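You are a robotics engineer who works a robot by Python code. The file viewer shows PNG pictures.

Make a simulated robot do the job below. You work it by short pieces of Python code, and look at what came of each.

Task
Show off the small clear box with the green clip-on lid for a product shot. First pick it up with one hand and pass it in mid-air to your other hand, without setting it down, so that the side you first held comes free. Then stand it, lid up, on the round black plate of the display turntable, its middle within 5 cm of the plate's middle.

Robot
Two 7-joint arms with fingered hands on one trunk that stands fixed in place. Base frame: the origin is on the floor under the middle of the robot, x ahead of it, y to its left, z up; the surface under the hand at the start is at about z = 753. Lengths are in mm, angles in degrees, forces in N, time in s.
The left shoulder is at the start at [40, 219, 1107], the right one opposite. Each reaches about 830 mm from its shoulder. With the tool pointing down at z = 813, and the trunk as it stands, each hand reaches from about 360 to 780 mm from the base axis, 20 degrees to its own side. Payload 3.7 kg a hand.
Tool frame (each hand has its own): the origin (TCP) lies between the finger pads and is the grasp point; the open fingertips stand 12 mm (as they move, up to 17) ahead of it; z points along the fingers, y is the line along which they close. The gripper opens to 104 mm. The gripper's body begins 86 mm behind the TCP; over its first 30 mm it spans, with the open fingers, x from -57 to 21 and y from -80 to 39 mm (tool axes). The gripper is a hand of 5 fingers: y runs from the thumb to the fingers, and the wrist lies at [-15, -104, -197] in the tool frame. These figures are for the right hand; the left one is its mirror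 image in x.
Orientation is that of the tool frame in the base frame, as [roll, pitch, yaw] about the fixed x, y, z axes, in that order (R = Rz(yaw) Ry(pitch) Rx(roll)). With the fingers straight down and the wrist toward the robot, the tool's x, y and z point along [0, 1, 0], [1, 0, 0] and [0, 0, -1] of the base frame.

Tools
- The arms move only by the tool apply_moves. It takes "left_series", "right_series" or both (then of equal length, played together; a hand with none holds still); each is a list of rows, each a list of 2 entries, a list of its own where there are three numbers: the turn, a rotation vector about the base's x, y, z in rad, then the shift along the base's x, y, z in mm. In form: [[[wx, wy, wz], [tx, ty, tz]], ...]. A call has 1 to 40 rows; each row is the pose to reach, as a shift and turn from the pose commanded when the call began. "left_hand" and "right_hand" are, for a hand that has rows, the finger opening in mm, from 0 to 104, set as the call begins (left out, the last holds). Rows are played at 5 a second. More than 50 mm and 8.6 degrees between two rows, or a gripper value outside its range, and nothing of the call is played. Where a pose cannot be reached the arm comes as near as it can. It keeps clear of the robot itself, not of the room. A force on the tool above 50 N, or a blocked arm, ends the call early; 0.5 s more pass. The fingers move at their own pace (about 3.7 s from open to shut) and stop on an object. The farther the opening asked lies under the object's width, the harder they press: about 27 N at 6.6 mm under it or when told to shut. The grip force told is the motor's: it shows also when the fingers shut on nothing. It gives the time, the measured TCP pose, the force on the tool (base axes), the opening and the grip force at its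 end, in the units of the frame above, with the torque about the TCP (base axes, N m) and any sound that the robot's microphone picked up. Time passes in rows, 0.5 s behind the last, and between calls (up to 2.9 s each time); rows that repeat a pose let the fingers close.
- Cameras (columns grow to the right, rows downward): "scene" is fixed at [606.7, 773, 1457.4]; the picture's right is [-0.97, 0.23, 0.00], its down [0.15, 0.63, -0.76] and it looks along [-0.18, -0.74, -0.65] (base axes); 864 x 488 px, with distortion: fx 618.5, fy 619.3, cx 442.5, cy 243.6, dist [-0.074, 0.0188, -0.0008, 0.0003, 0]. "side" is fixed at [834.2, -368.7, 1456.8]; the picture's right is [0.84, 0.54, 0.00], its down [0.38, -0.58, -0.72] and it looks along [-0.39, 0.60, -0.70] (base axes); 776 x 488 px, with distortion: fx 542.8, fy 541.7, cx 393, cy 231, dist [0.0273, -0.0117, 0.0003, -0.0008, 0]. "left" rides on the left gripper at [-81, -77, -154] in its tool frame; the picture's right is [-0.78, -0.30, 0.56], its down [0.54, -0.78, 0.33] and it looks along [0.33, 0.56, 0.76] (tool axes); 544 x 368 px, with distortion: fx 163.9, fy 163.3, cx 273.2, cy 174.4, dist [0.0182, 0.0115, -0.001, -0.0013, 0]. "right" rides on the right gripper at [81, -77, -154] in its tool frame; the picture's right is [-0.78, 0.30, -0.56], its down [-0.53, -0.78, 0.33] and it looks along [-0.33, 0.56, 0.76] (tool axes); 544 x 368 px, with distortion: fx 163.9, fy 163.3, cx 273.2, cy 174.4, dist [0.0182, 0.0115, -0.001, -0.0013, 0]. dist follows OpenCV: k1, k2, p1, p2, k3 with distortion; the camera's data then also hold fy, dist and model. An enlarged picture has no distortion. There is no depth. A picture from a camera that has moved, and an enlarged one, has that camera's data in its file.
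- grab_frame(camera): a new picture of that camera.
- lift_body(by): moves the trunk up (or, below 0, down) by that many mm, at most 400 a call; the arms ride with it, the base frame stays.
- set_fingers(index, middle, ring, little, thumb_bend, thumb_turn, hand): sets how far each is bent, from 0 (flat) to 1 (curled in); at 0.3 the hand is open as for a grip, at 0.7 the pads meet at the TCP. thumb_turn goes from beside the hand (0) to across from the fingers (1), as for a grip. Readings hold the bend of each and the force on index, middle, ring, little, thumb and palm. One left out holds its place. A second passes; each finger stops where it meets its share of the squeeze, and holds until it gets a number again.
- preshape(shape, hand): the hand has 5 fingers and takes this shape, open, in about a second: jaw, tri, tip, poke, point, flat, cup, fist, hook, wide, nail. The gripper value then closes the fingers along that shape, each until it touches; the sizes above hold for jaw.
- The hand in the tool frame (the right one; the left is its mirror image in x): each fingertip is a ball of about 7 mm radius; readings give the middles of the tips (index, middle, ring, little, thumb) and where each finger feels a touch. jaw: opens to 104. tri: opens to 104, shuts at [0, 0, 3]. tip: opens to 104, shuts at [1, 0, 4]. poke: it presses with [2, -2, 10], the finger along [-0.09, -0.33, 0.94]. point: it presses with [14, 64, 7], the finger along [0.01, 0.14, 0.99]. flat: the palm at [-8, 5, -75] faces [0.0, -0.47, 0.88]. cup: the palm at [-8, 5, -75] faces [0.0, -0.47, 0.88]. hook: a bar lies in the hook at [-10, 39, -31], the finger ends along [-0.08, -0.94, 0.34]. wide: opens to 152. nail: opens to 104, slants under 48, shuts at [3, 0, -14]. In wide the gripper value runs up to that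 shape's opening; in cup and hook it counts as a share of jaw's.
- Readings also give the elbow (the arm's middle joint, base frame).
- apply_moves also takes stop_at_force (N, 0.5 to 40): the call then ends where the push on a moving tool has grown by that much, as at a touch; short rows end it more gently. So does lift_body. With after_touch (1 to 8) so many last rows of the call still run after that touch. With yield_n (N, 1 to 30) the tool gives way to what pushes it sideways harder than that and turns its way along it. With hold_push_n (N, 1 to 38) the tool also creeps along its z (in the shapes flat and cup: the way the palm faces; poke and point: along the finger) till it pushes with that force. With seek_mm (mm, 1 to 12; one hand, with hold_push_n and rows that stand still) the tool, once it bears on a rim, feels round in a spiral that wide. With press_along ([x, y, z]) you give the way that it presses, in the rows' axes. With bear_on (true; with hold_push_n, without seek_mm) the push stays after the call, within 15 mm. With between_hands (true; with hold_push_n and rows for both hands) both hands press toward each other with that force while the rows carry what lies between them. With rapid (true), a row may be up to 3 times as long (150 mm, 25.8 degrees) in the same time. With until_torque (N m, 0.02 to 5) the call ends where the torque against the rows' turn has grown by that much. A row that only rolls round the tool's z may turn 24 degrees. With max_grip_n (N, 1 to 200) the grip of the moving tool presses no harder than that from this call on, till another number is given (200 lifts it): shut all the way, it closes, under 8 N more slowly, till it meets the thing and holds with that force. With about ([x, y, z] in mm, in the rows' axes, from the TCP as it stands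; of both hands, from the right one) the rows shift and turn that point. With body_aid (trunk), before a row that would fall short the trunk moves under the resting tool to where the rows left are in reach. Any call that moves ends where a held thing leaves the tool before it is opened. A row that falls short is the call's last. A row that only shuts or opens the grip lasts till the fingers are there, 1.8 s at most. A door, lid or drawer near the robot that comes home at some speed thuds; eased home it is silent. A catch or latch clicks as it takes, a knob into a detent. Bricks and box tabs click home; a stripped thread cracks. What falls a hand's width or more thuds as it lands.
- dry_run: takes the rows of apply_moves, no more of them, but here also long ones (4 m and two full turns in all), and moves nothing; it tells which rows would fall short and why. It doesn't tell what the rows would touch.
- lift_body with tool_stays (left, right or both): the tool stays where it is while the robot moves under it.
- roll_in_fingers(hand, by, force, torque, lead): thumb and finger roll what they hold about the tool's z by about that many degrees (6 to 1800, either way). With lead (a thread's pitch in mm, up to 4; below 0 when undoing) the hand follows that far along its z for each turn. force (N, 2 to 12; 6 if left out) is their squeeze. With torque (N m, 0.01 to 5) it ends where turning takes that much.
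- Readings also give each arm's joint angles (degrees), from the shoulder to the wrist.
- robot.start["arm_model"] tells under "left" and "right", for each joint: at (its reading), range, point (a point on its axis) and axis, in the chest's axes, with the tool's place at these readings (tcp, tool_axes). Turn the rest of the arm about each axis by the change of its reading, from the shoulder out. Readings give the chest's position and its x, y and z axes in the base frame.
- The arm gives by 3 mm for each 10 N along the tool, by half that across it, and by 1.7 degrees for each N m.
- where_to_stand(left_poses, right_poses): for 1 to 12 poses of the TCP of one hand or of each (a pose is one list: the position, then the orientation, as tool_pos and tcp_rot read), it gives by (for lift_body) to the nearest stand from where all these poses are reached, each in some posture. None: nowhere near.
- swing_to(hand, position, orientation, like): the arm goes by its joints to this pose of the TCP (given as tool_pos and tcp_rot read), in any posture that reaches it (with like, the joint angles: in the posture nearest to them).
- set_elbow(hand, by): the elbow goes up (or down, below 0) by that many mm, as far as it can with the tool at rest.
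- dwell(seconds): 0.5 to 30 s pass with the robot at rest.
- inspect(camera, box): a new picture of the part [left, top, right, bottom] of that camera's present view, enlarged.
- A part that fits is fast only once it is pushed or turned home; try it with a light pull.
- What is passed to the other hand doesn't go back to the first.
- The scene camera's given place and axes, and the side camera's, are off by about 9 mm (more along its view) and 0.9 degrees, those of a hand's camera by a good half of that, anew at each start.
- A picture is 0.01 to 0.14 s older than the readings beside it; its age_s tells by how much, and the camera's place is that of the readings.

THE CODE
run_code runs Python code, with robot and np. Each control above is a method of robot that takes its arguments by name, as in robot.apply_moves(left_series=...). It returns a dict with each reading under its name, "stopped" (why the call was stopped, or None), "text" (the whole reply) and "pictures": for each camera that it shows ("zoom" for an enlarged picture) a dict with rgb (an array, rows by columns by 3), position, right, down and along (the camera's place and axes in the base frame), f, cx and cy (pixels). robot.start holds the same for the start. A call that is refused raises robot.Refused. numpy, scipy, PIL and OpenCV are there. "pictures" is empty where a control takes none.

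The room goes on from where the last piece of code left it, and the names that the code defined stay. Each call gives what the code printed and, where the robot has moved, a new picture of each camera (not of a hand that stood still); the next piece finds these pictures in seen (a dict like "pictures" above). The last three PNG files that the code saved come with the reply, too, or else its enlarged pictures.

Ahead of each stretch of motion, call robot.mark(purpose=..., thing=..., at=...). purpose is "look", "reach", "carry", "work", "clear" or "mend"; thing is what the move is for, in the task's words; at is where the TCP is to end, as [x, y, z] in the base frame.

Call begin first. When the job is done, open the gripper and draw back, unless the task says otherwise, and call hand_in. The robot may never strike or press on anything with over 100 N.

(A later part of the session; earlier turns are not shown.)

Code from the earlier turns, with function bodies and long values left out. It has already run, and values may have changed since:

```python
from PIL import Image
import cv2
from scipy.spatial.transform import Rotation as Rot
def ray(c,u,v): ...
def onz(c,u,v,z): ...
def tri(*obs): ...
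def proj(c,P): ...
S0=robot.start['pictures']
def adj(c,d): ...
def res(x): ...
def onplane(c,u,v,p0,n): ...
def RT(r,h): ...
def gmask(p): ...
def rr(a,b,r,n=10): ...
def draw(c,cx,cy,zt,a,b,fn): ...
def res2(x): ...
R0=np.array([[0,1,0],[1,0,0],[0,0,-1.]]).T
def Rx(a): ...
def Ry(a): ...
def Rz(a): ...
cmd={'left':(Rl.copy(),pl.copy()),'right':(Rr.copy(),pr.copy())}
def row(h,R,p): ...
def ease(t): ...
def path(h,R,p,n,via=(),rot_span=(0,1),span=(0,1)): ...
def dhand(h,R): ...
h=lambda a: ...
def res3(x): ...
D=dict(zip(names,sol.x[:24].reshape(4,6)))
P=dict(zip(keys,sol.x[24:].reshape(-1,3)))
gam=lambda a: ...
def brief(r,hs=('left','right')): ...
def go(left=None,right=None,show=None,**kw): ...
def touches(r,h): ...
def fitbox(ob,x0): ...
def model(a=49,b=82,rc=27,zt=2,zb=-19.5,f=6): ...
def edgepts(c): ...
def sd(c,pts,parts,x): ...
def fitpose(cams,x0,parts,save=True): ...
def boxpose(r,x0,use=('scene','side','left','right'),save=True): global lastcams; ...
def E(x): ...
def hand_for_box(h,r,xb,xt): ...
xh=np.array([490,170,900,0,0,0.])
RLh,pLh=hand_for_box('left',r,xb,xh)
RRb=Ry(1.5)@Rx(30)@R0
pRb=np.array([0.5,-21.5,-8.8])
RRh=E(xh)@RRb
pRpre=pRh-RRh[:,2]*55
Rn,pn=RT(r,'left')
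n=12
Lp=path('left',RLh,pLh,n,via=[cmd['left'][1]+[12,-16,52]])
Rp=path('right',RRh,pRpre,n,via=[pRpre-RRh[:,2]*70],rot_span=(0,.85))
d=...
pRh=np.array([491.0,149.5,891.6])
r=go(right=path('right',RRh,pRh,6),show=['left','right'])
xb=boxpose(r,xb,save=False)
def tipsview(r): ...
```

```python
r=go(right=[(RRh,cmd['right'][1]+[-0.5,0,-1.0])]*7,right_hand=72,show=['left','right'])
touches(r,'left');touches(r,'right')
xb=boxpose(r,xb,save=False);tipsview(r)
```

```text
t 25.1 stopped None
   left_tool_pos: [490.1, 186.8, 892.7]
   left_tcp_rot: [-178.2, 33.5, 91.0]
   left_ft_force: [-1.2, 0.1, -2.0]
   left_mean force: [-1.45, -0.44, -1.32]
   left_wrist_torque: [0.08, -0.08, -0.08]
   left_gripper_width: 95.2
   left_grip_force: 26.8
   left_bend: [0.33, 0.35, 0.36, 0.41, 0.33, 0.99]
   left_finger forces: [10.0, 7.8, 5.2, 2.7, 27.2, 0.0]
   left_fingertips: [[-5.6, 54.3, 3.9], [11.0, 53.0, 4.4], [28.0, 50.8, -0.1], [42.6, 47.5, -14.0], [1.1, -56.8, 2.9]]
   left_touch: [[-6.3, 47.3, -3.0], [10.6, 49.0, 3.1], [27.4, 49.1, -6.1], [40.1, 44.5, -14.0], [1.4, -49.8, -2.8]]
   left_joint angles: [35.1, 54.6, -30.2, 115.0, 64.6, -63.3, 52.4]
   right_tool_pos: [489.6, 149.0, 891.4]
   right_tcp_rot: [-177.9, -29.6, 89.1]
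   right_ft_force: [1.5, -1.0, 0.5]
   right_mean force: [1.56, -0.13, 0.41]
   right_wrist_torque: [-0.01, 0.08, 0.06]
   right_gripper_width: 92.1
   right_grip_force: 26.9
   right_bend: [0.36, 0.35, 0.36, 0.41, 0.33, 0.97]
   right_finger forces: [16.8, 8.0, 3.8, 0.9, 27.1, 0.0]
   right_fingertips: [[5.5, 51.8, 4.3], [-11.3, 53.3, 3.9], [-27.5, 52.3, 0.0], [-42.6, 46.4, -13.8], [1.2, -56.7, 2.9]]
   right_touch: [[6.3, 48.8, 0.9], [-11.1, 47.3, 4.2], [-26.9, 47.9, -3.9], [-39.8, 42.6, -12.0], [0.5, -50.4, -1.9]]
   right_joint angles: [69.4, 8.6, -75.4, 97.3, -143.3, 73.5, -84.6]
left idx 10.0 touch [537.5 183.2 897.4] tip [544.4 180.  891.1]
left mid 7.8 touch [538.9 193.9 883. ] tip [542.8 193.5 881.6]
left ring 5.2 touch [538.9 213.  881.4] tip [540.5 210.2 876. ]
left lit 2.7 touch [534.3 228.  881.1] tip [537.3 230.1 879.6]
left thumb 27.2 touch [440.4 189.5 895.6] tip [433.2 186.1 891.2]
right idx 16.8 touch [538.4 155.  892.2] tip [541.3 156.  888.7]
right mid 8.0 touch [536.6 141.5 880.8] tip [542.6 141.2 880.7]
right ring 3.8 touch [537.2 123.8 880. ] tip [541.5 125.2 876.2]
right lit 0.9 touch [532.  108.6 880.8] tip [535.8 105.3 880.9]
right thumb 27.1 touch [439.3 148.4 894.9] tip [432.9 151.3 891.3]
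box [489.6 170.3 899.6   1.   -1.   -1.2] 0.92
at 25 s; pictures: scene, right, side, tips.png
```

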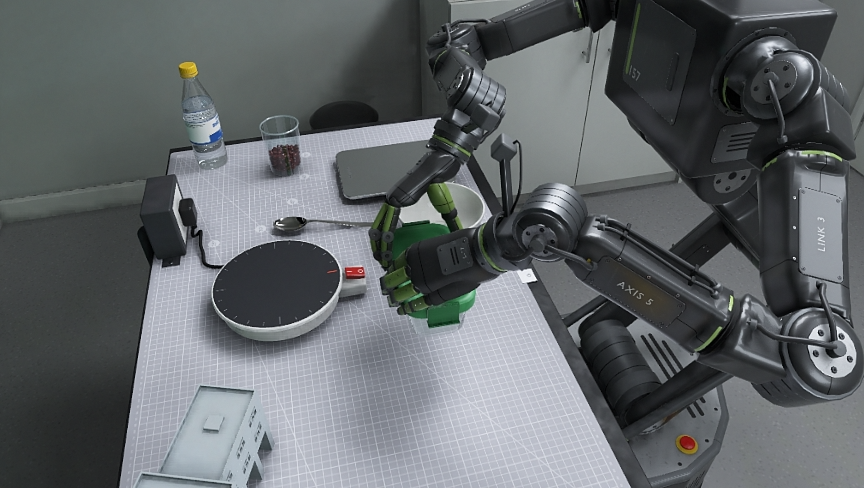

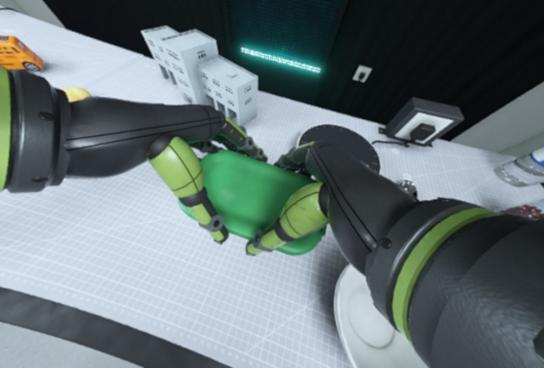

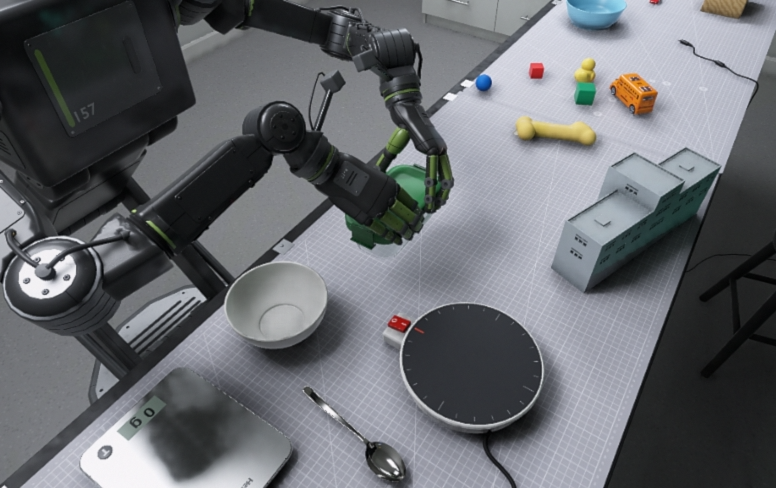

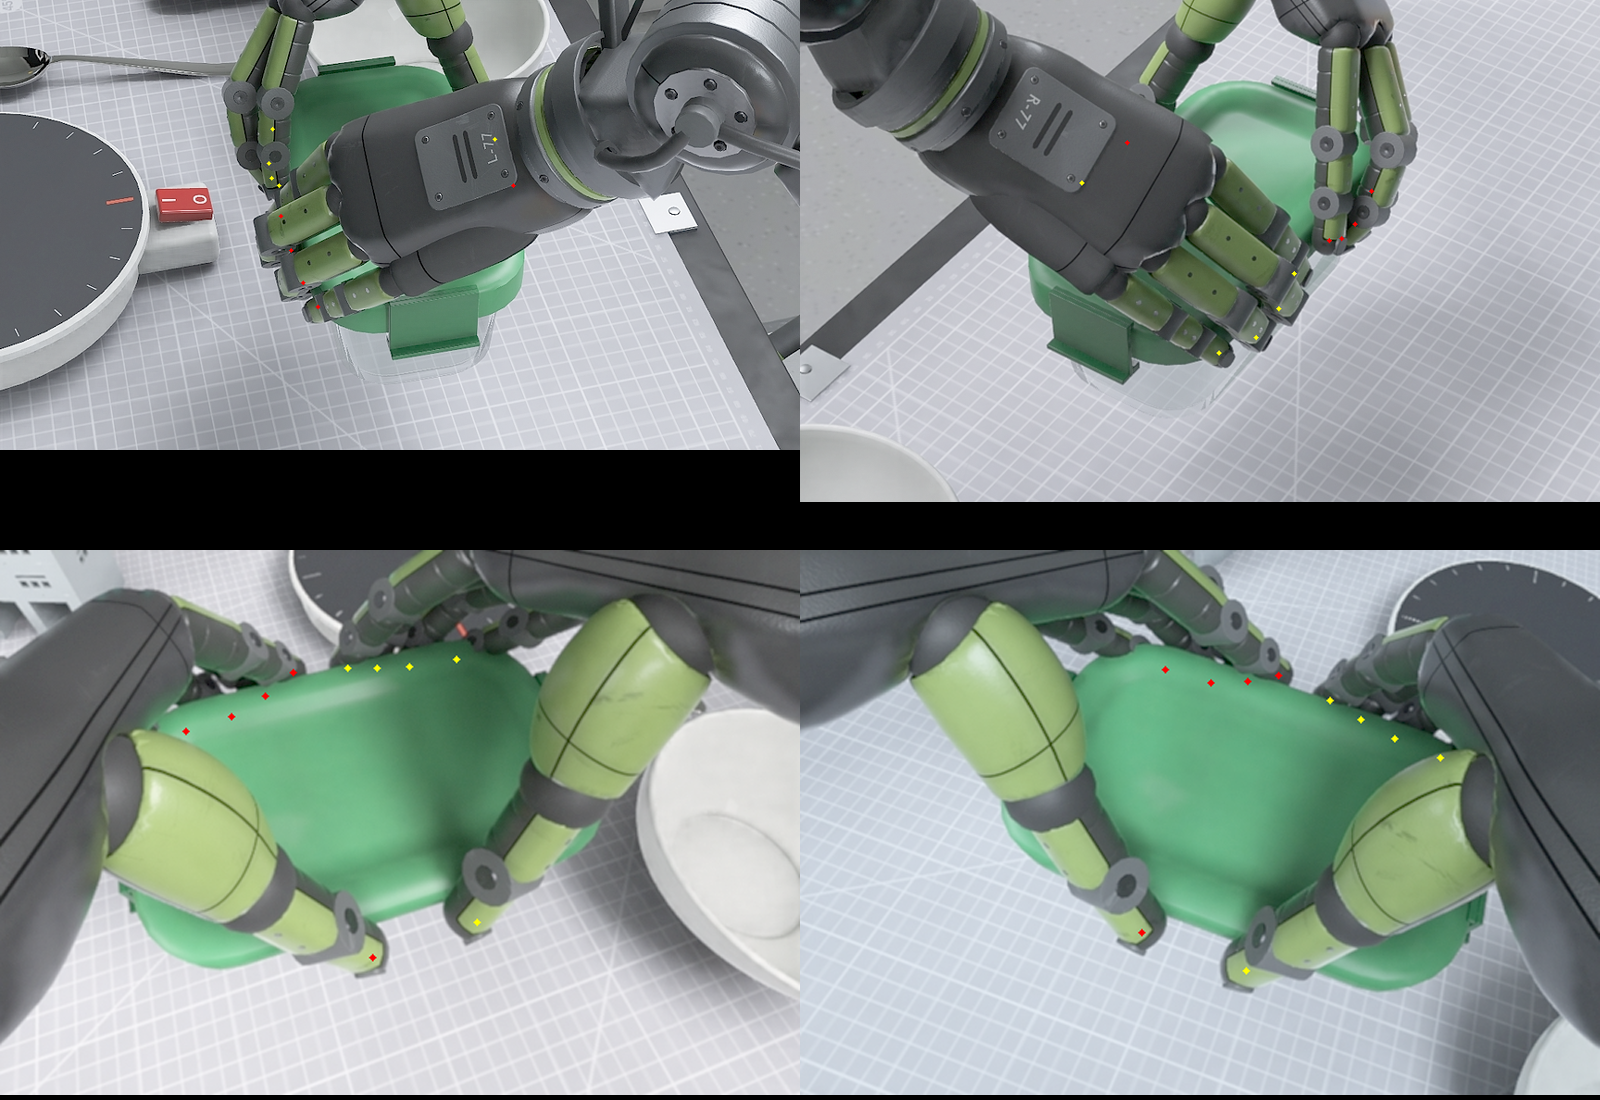

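```python
pLb=cmd['left'][1]-RLh[:,2]*110+np.array([-10,25,0])
robot.mark(purpose="clear",thing="small clear box with the green clip-on lid",at=pLb.round().tolist())
r=go(left=[cmd['left']]*4,left_hand=124,show=['left','right'])
touches(r,'right')
if not r['stopped'] and r['left_gripper_width']>116 and r['right_finger forces'][4]>15:
    r=go(left=path('left',RLh,pLb,6,via=[cmd['left'][1]-RLh[:,2]*60]),show=['left','right'])
    touches(r,'right')
xb=boxpose(r,xb)
```

```text
t 27.1 stopped None
   left_tool_pos: [490.4, 187.0, 893.2]
   left_tcp_rot: [-178.1, 33.6, 91.4]
   left_ft_force: [0.1, 0.1, 0.4]
   left_mean force: [-0.29, 0.0, -0.28]
   left_wrist_torque: [0.0, -0.01, -0.03]
   left_gripper_width: 118.5
   left_grip_force: 0.0
   left_bend: [0.23, 0.25, 0.24, 0.17, 0.0, 0.99]
   left_finger forces: [0.0, 0.0, 0.1, 0.0, 0.0, 0.0]
   left_fingertips: [[-5.1, 68.0, -1.1], [11.3, 68.8, -2.2], [27.3, 68.9, -5.9], [43.2, 65.9, -25.8], [-0.4, -69.6, -4.0]]
   left_joint angles: [35.2, 54.6, -30.2, 114.9, 64.5, -63.4, 52.6]
   right_tool_pos: [489.4, 149.3, 891.0]
   right_tcp_rot: [-178.4, -29.7, 89.2]
   right_ft_force: [-0.2, 0.0, -0.2]
   right_mean force: [0.19, -0.13, 0.26]
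   right_wrist_torque: [-0.04, 0.03, 0.02]
   right_gripper_width: 91.9
   right_grip_force: 27.0
   right_bend: [0.36, 0.35, 0.36, 0.41, 0.33, 0.98]
   right_finger forces: [15.2, 7.9, 3.6, 1.1, 26.6, 0.0]
   right_fingertips: [[6.2, 51.4, 3.5], [-11.3, 53.3, 3.9], [-27.1, 53.1, -0.3], [-42.6, 46.4, -13.8], [-0.7, -55.8, 2.6]]
   right_touch: [[5.7, 46.9, 2.7], [-10.8, 47.9, 3.8], [-27.0, 48.4, -4.3], [-39.9, 43.4, -11.6], [-0.9, -50.1, -1.9]]
   right_joint angles: [69.4, 8.5, -75.5, 97.4, -143.5, 73.6, -84.4]
right idx 15.2 touch [536.3 155.6 890.3] tip [540.8 156.4 889.8]
right mid 7.9 touch [537.1 141.8 881.2] tip [542.5 141.4 880.7]
right ring 3.6 touch [537.5 123.7 880.2] tip [542.2 125.6 876.5]
right lit 1.1 touch [532.5 108.9 880.3] tip [535.6 105.5 880.8]
right thumb 26.6 touch [439.3 147.6 893.4] tip [433.6 150.  889.7]
t 28.7 stopped None
   left_tool_pos: [482.8, 271.1, 983.1]
   left_tcp_rot: [-178.1, 33.6, 91.4]
   left_ft_force: [0.6, -1.2, 0.4]
   left_wrist_torque: [0.01, 0.0, 0.03]
   left_gripper_width: 118.5
   left_grip_force: 0.0
   left_bend: [0.23, 0.25, 0.24, 0.17, 0.0, 0.99]
   left_finger forces: [0.0, 0.0, 0.0, 0.1, 0.0, 0.1]
   left_fingertips: [[-5.1, 68.0, -1.1], [11.3, 68.8, -2.2], [27.3, 68.9, -5.9], [43.2, 65.9, -25.8], [-0.4, -69.6, -4.0]]
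   left_joint angles: [40.7, 65.6, -20.2, 110.0, 84.5, -70.5, 42.5]
   right_tool_pos: [489.4, 149.2, 890.9]
   right_tcp_rot: [-178.1, -29.8, 89.1]
   right_ft_force: [0.1, -0.2, 0.4]
   right_wrist_torque: [-0.04, 0.02, 0.01]
   right_gripper_width: 91.8
   right_grip_force: 27.6
   right_bend: [0.36, 0.35, 0.36, 0.42, 0.33, 0.98]
   right_finger forces: [15.2, 8.2, 3.4, 1.0, 26.9, 0.1]
   right_fingertips: [[6.2, 51.4, 3.5], [-11.3, 53.3, 3.9], [-27.0, 50.9, 0.0], [-42.6, 46.4, -13.8], [0.4, -56.4, 2.8]]
   right_touch: [[6.3, 48.7, 2.5], [-11.4, 48.1, 4.4], [-26.9, 48.5, -4.7], [-40.4, 42.4, -12.4], [-0.3, -50.1, -2.4]]
   right_joint angles: [69.4, 8.6, -75.5, 97.4, -143.5, 73.6, -84.5]
right idx 15.2 touch [538.1 155.9 890.5] tip [540.8 156.4 889.5]
right mid 8.2 touch [537.2 141.5 880. ] tip [542.4 141.4 880.4]
right ring 3.4 touch [537.6 123.6 880.2] tip [539.9 125.8 876. ]
right lit 1.0 touch [531.5 108.  880.4] tip [535.5 105.4 880.4]
right thumb 26.9 touch [439.4 147.7 894.3] tip [433.  150.9 890.3]
box [488.  169.5 896.9  -1.2  -1.2  -0.2] 0.51
at 29 s; pictures: scene, left, side, fit.png
```

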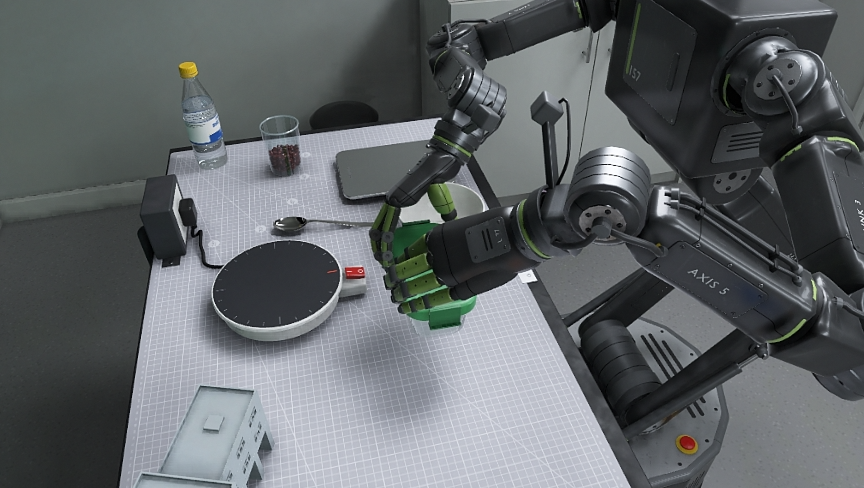

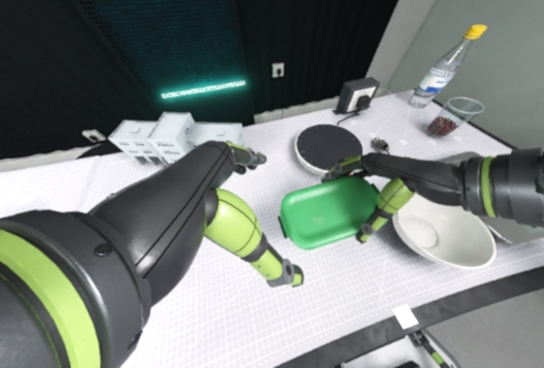

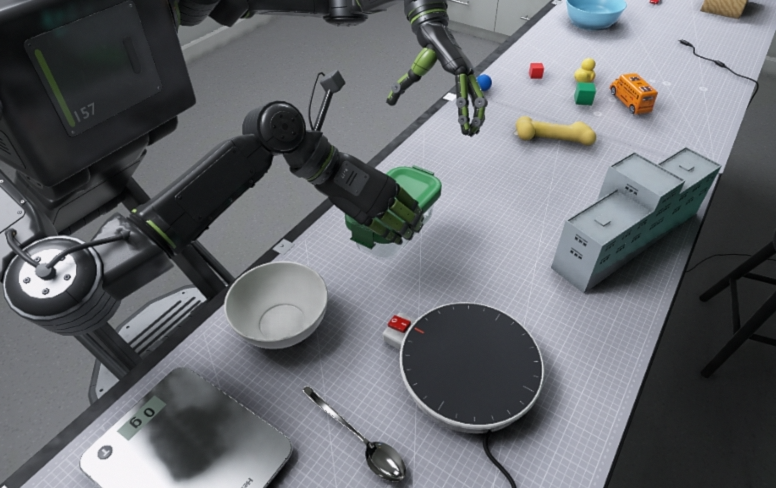

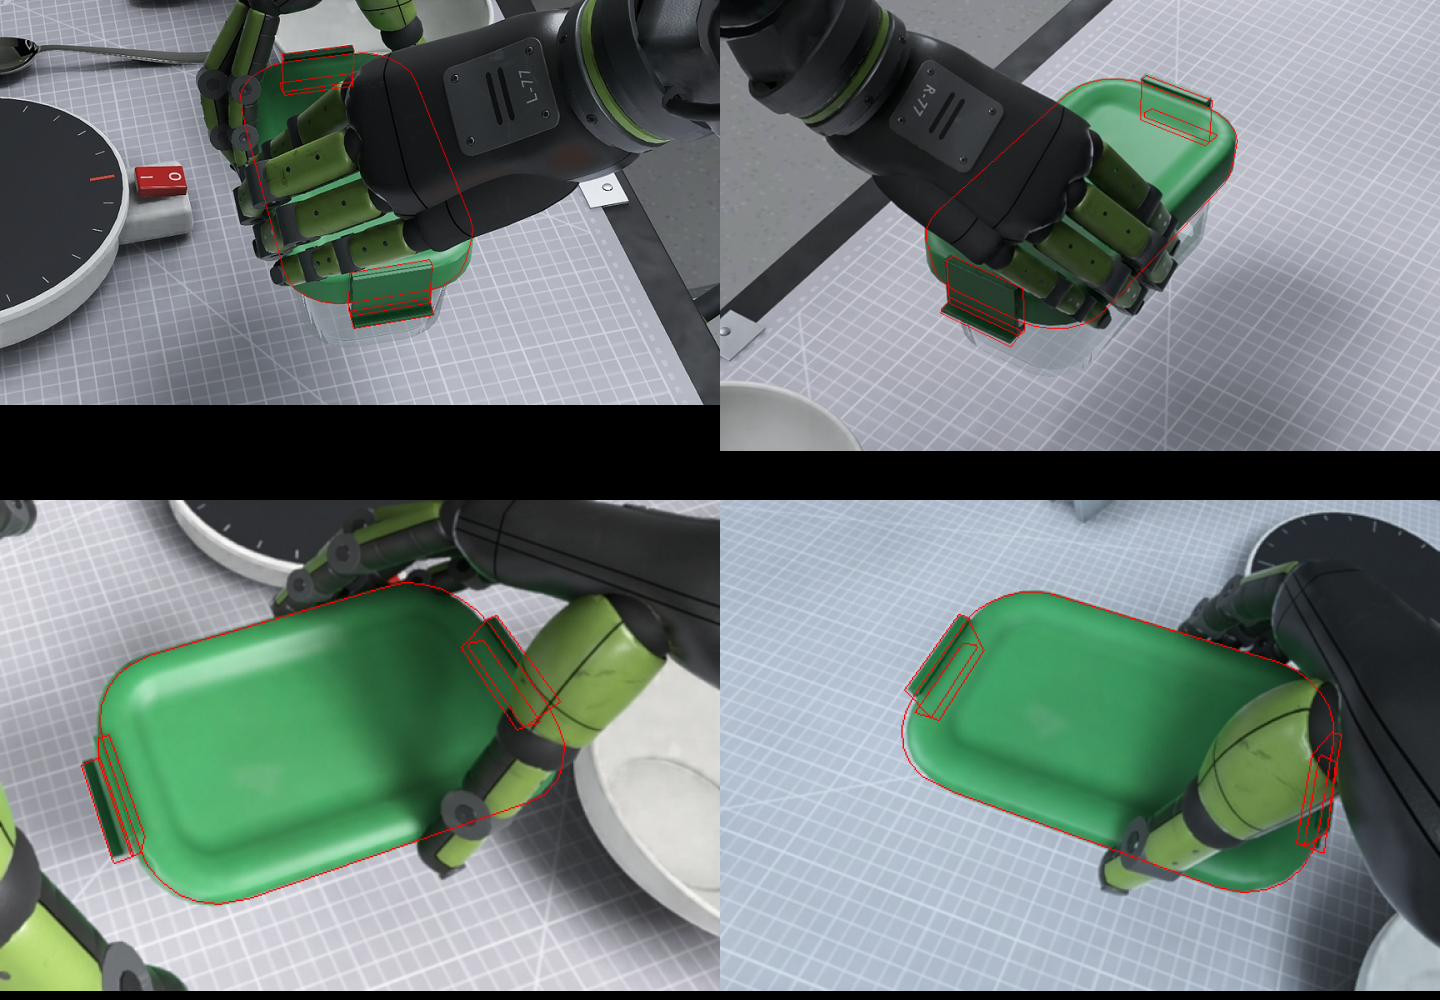

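```python
PC=np.mean([P[k] for k in('red','py','px','my')],0);print(PC)
xt=np.array([PC[0],PC[1],PC[2]+70.2+12,0,0,-3.])
RRt,pRt=hand_for_box('right',r,xb,xt)
Rp=path('right',RRt,pRt,14,via=[[590,150,905],[pRt[0]-5,pRt[1]+20,pRt[2]+38]])
d=robot.dry_run(right_series=[row('right',*a) for a in Rp+[(RRt,pRt-[0,0,20])]]);print(d['text'])
if d['text'].startswith('every row is in reach'):
    robot.mark(purpose="carry",thing="small clear box with the green clip-on lid, onto the black plate of the display turntable",at=(pRt-[0,0,12]).round().tolist())
    r=go(right=Rp);touches(r,'right')
    xb=boxpose(r,xt)
```

```text
[700.2  42.1 792. ]
every row is in reach
right fingertips at the last pose, as now bent (base frame): [[751.0, 26.0, 846.0], [752.0, 11.0, 837.0], [749.0, -4.0, 832.0], [744.0, -25.0, 836.0], [644.0, 26.0, 848.0]]
t 31.8 stopped None
   right_tool_pos: [699.0, 21.6, 869.0]
   right_tcp_rot: [-177.1, -31.2, 85.8]
   right_ft_force: [0.1, 0.8, -1.5]
   right_wrist_torque: [-0.07, -0.02, -0.02]
   right_gripper_width: 91.8
   right_grip_force: 27.4
   right_bend: [0.36, 0.35, 0.36, 0.41, 0.33, 0.98]
   right_finger forces: [14.9, 8.2, 3.6, 1.3, 27.0, 0.0]
   right_fingertips: [[6.2, 51.4, 3.5], [-11.3, 53.3, 3.9], [-27.4, 52.3, -0.3], [-43.0, 45.7, -13.9], [0.4, -56.4, 2.8]]
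   right_touch: [[5.8, 47.4, 2.6], [-11.5, 48.0, 3.8], [-26.6, 48.6, -4.8], [-40.0, 43.4, -12.4], [0.5, -50.6, -2.1]]
   right_joint angles: [73.7, 8.2, -66.9, 47.9, -118.0, 48.8, -129.7]
right idx 14.9 touch [746.6  25.7 867.7] tip [750.6  26.3 867. ]
right mid 8.2 touch [746.1  11.5 857.7] tip [751.4  11.5 857.5]
right ring 3.6 touch [745.9  -5.9 857.2] tip [749.5  -4.4 852.8]
right lit 1.3 touch [740. -21. 857.] tip [742.1 -24.5 856.6]
right thumb 27.0 touch [648.6  23.3 873.2] tip [642.7  26.  869.3]
box [699.6  43.3 874.7   0.4  -1.   -2.9] 0.36
at 32 s; pictures: scene, right, side, fit.png
```

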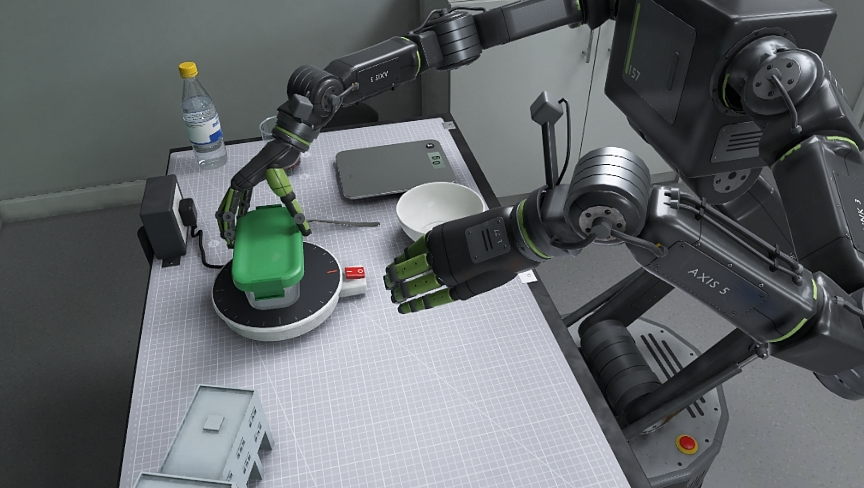

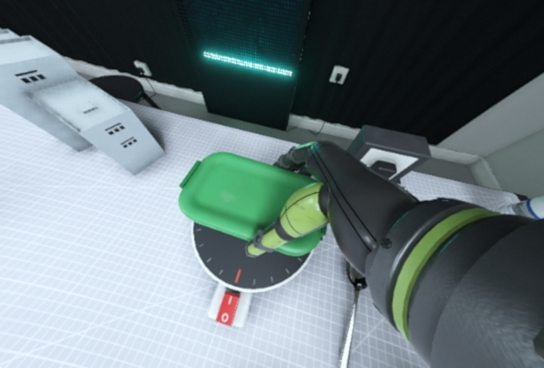

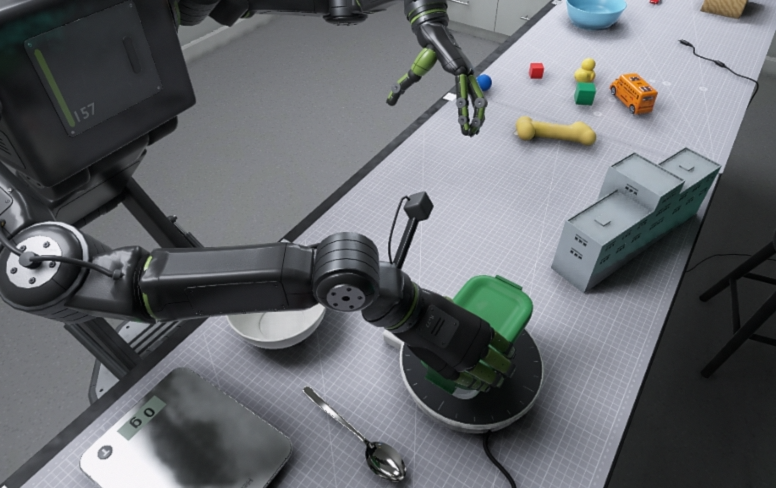

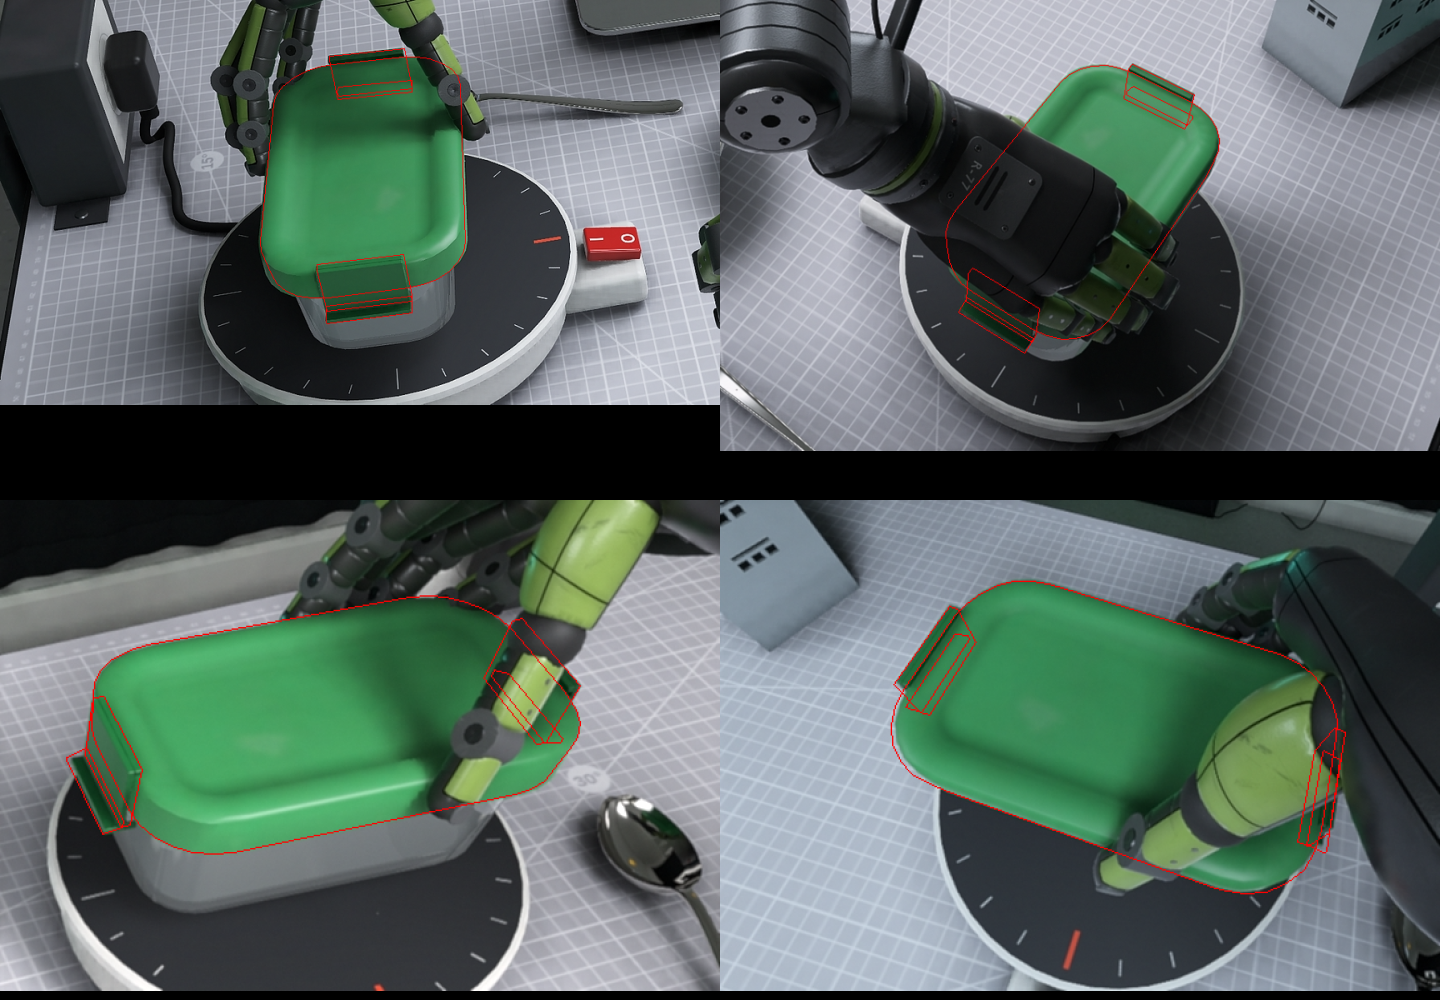

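```python
p0=cmd['right'][1].copy()
r=go(right=[(RRt,p0-[0,0,z]) for z in(3,6.5,9,11,12.5,14,15.5,17,18.5,20)],stop_at_force=2.5)
touches(r,'right')
xb=boxpose(r,xb-[0,0,12,0,0,0],save=False)
```

```text
t 33.7 stopped stopped in row 7 (right hand): the force on the tool changed by as much as was asked; the commanded pose now lies on the row's line, as far along as the tool got
   right_tool_pos: [700.9, 20.3, 857.9]
   right_tcp_rot: [-177.0, -31.2, 85.7]
   right_ft_force: [0.0, -0.9, 0.3]
   right_wrist_torque: [0.03, 0.03, -0.01]
   right_gripper_width: 91.5
   right_grip_force: 27.3
   right_bend: [0.36, 0.35, 0.36, 0.41, 0.33, 0.98]
   right_finger forces: [15.9, 7.7, 3.3, 0.9, 26.6, 0.0]
   right_fingertips: [[4.9, 50.4, 2.9], [-10.5, 52.1, 4.1], [-26.9, 50.7, 0.1], [-43.4, 46.7, -13.9], [0.4, -56.4, 2.8]]
   right_touch: [[5.0, 48.8, 3.6], [-10.9, 47.4, 4.4], [-27.2, 48.0, -3.8], [-39.7, 42.7, -12.7], [-0.1, -50.4, -1.9]]
   right_joint angles: [72.8, 7.9, -67.2, 47.0, -118.0, 47.6, -130.3]
right idx 15.9 touch [749.9  24.1 855.2] tip [751.5  23.6 855.7]
right mid 7.7 touch [747.4  11.  846.4] tip [752.2  11.  846.6]
right ring 3.3 touch [747.1  -7.2 844.9] tip [749.8  -5.  841.6]
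right lit 0.9 touch [741.1 -22.2 846.3] tip [744.9 -26.2 845.2]
right thumb 26.6 touch [650.6  21.6 861.7] tip [644.6  24.8 858.2]
box [699.6  42.3 863.1   0.2  -0.3  -3.2] 0.25
at 34 s; pictures: scene, right, side, 109_zoom.png, 110_zoom.png, 111_zoom.png
```

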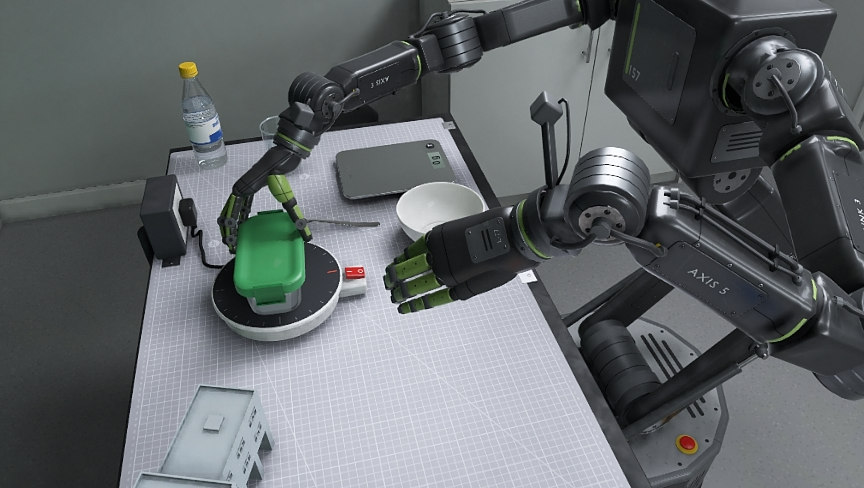

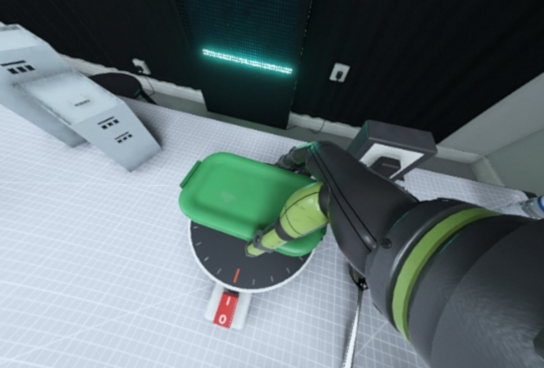

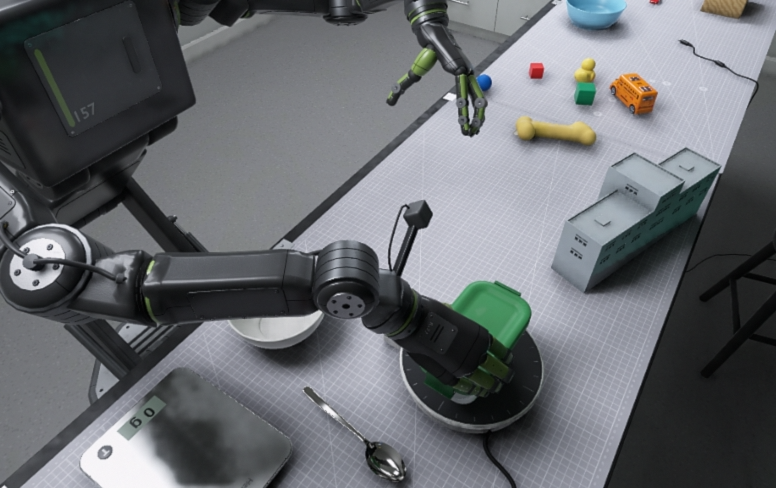

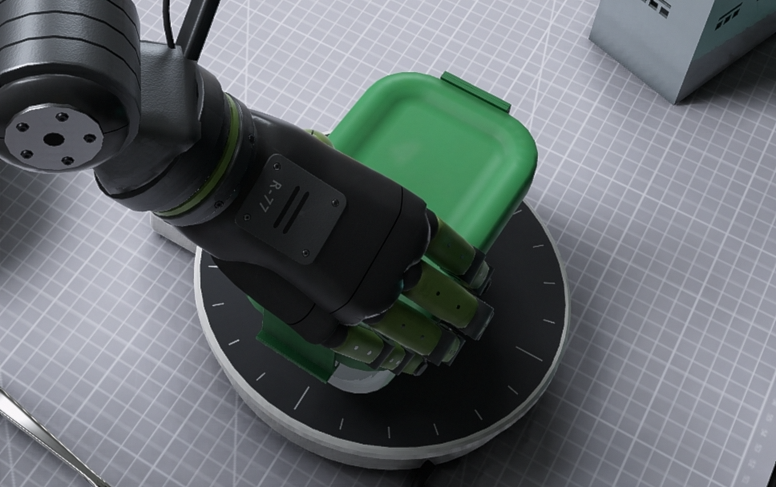

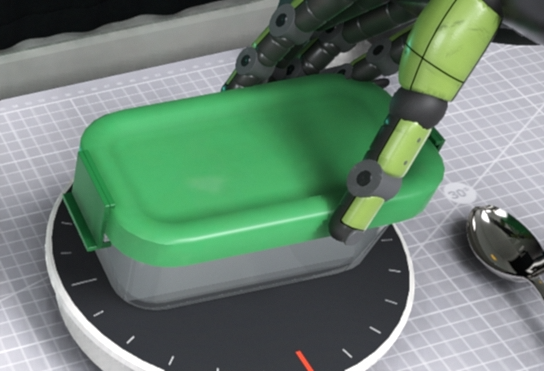

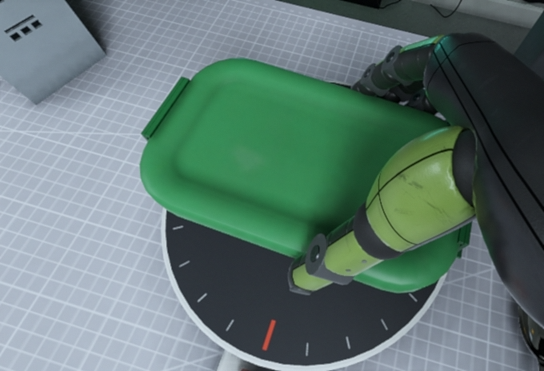

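```python
Rc,pc=cmd['right'];pend=np.array([600,-40,1015.])
robot.mark(purpose="clear",thing="small clear box with the green clip-on lid",at=pend.tolist())
r=go(right=[cmd['right']]*4,right_hand=126)
if not r['stopped'] and r['right_gripper_width']>114 and max(r['right_finger forces'])<0.6:
    r=go(right=path('right',Rc,pend,9,via=[pc+[0,-20,70],pc+[-10,-40,135]]),show=['left','right'])
xb=boxpose(r,xb,save=False)
print('off centre',np.linalg.norm(xb[:2]-PC[:2]))
F1=robot.inspect(camera="scene",box=[195,195,385,350])['pictures']['zoom']
F2=robot.inspect(camera="side",box=[375,270,560,440])['pictures']['zoom']
now=robot.grab_frame(camera="scene")['pictures']['scene']['rgb']
now2=robot.grab_frame(camera="side")['pictures']['side']['rgb']
Image.fromarray(F1['rgb']).save('z0.png');Image.fromarray(F2['rgb']).save('z1.png')
Image.fromarray(np.hstack([cv2.addWeighted(now,.5,S0['scene']['rgb'],.5,0),cv2.addWeighted(now2,.5,S0['side']['rgb'],.5,0)])).save('z2.png')
```

```text
t 35.5 stopped None
   right_tool_pos: [700.9, 20.6, 857.6]
   right_tcp_rot: [-177.1, -31.1, 85.8]
   right_ft_force: [-0.2, -0.6, -0.2]
   right_mean force: [0.03, -0.09, -0.13]
   right_wrist_torque: [0.0, 0.0, -0.04]
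   right_gripper_width: 126.0
   right_grip_force: 0.0
   right_bend: [0.24, 0.24, 0.23, 0.16, 0.0, 1.0]
   right_finger forces: [0.0, 0.0, 0.0, 0.0, 0.0, 0.1]
   right_fingertips: [[6.1, 69.4, -4.2], [-11.1, 69.6, -2.3], [-27.0, 70.2, -6.2], [-42.7, 67.6, -27.3], [0.1, -70.3, -5.0]]
   right_joint angles: [72.8, 7.9, -67.2, 47.0, -118.0, 47.5, -130.3]
t 37.7 stopped None
   left_tool_pos: [482.8, 271.1, 982.7]
   left_tcp_rot: [-178.1, 33.6, 91.4]
   left_ft_force: [0.0, -0.3, 0.1]
   left_wrist_torque: [0.02, -0.02, -0.01]
   left_gripper_width: 118.5
   left_grip_force: 0.1
   left_bend: [0.23, 0.25, 0.24, 0.17, 0.0, 0.99]
   left_finger forces: [0.1, 0.0, 0.1, 0.0, 0.1, 0.0]
   left_fingertips: [[-5.1, 68.0, -1.1], [11.3, 68.8, -2.2], [27.3, 68.9, -5.9], [43.2, 65.9, -25.8], [-0.4, -69.6, -4.0]]
   left_joint angles: [40.4, 65.8, -20.1, 109.9, 84.6, -70.2, 42.3]
   right_tool_pos: [597.6, -40.4, 1012.8]
   right_tcp_rot: [-177.2, -31.2, 85.7]
   right_ft_force: [0.4, -1.0, -0.5]
   right_wrist_torque: [0.03, 0.0, -0.01]
   right_gripper_width: 126.1
   right_grip_force: 0.0
   right_bend: [0.24, 0.24, 0.23, 0.16, 0.0, 1.0]
   right_finger forces: [0.0, 0.0, 0.0, 0.1, 0.0, 0.1]
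   right_fingertips: [[6.1, 69.4, -4.2], [-11.1, 69.6, -2.3], [-27.0, 70.2, -6.2], [-42.7, 67.6, -27.3], [0.1, -70.3, -5.0]]
   right_joint angles: [81.7, 30.3, -63.8, 88.8, -114.8, 69.6, -110.8]
box [699.6  42.9 863.2   0.3  -0.4  -3.1] 0.34
off centre 0.9222512474317902
at 38 s; pictures: scene, right, side, z0.png, z1.png, z2.png
```

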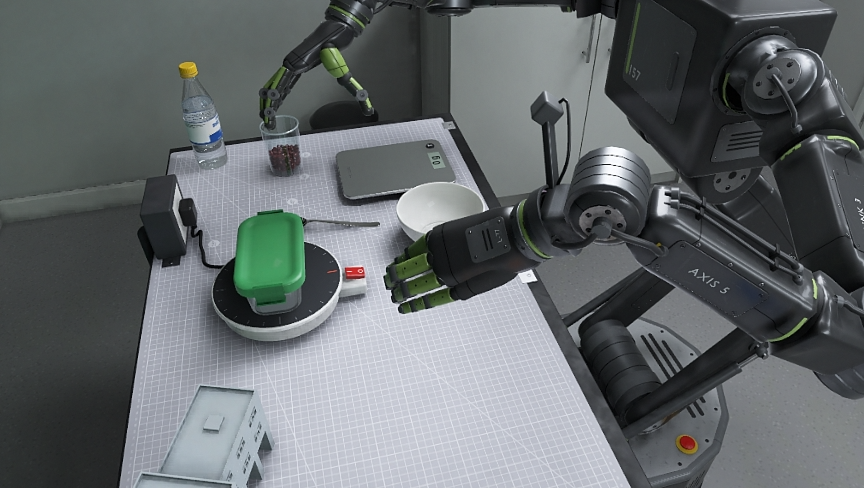

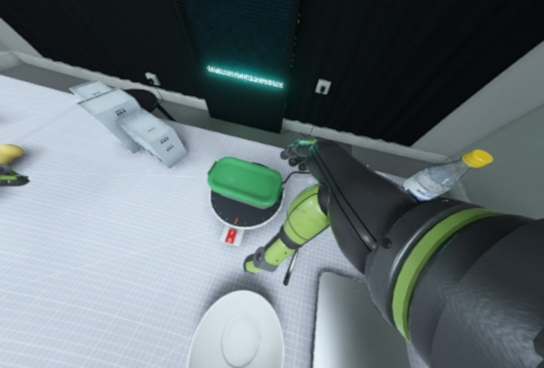

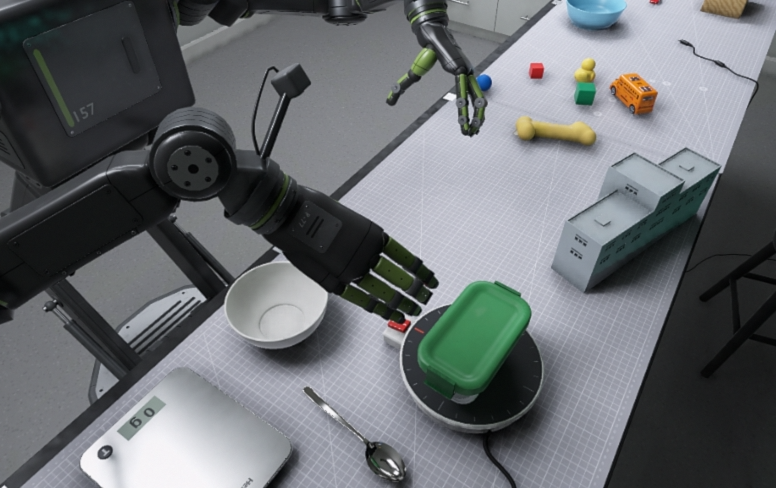

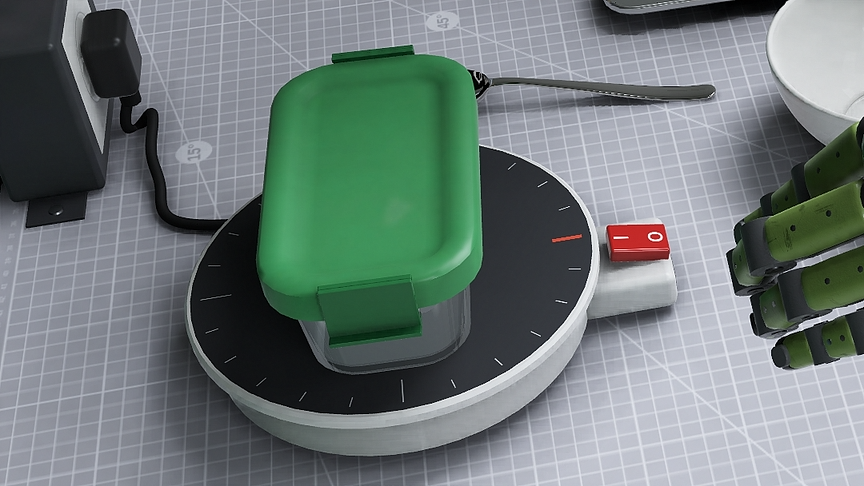

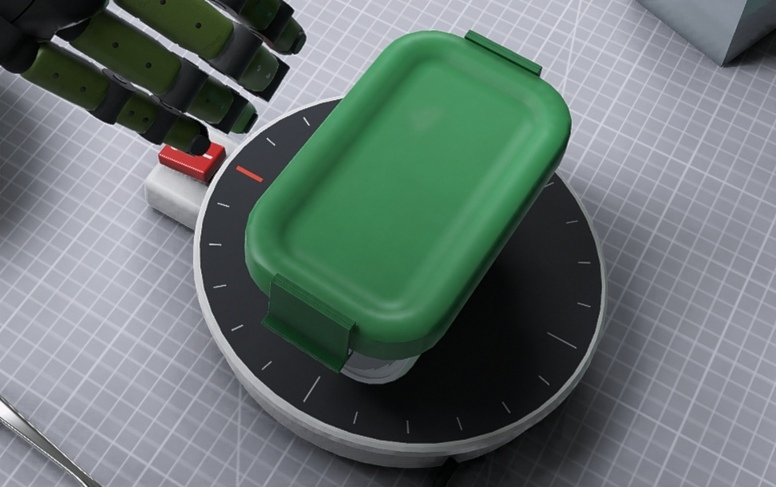

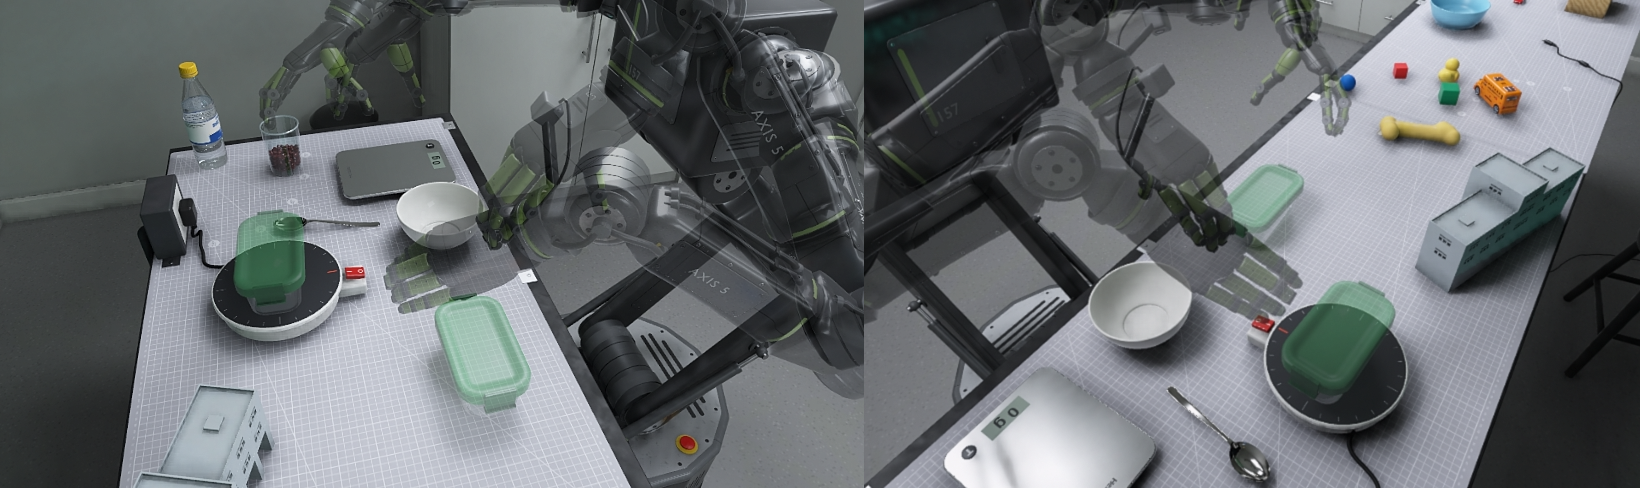

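Request:
hand_in()

```text
Handed in.
```

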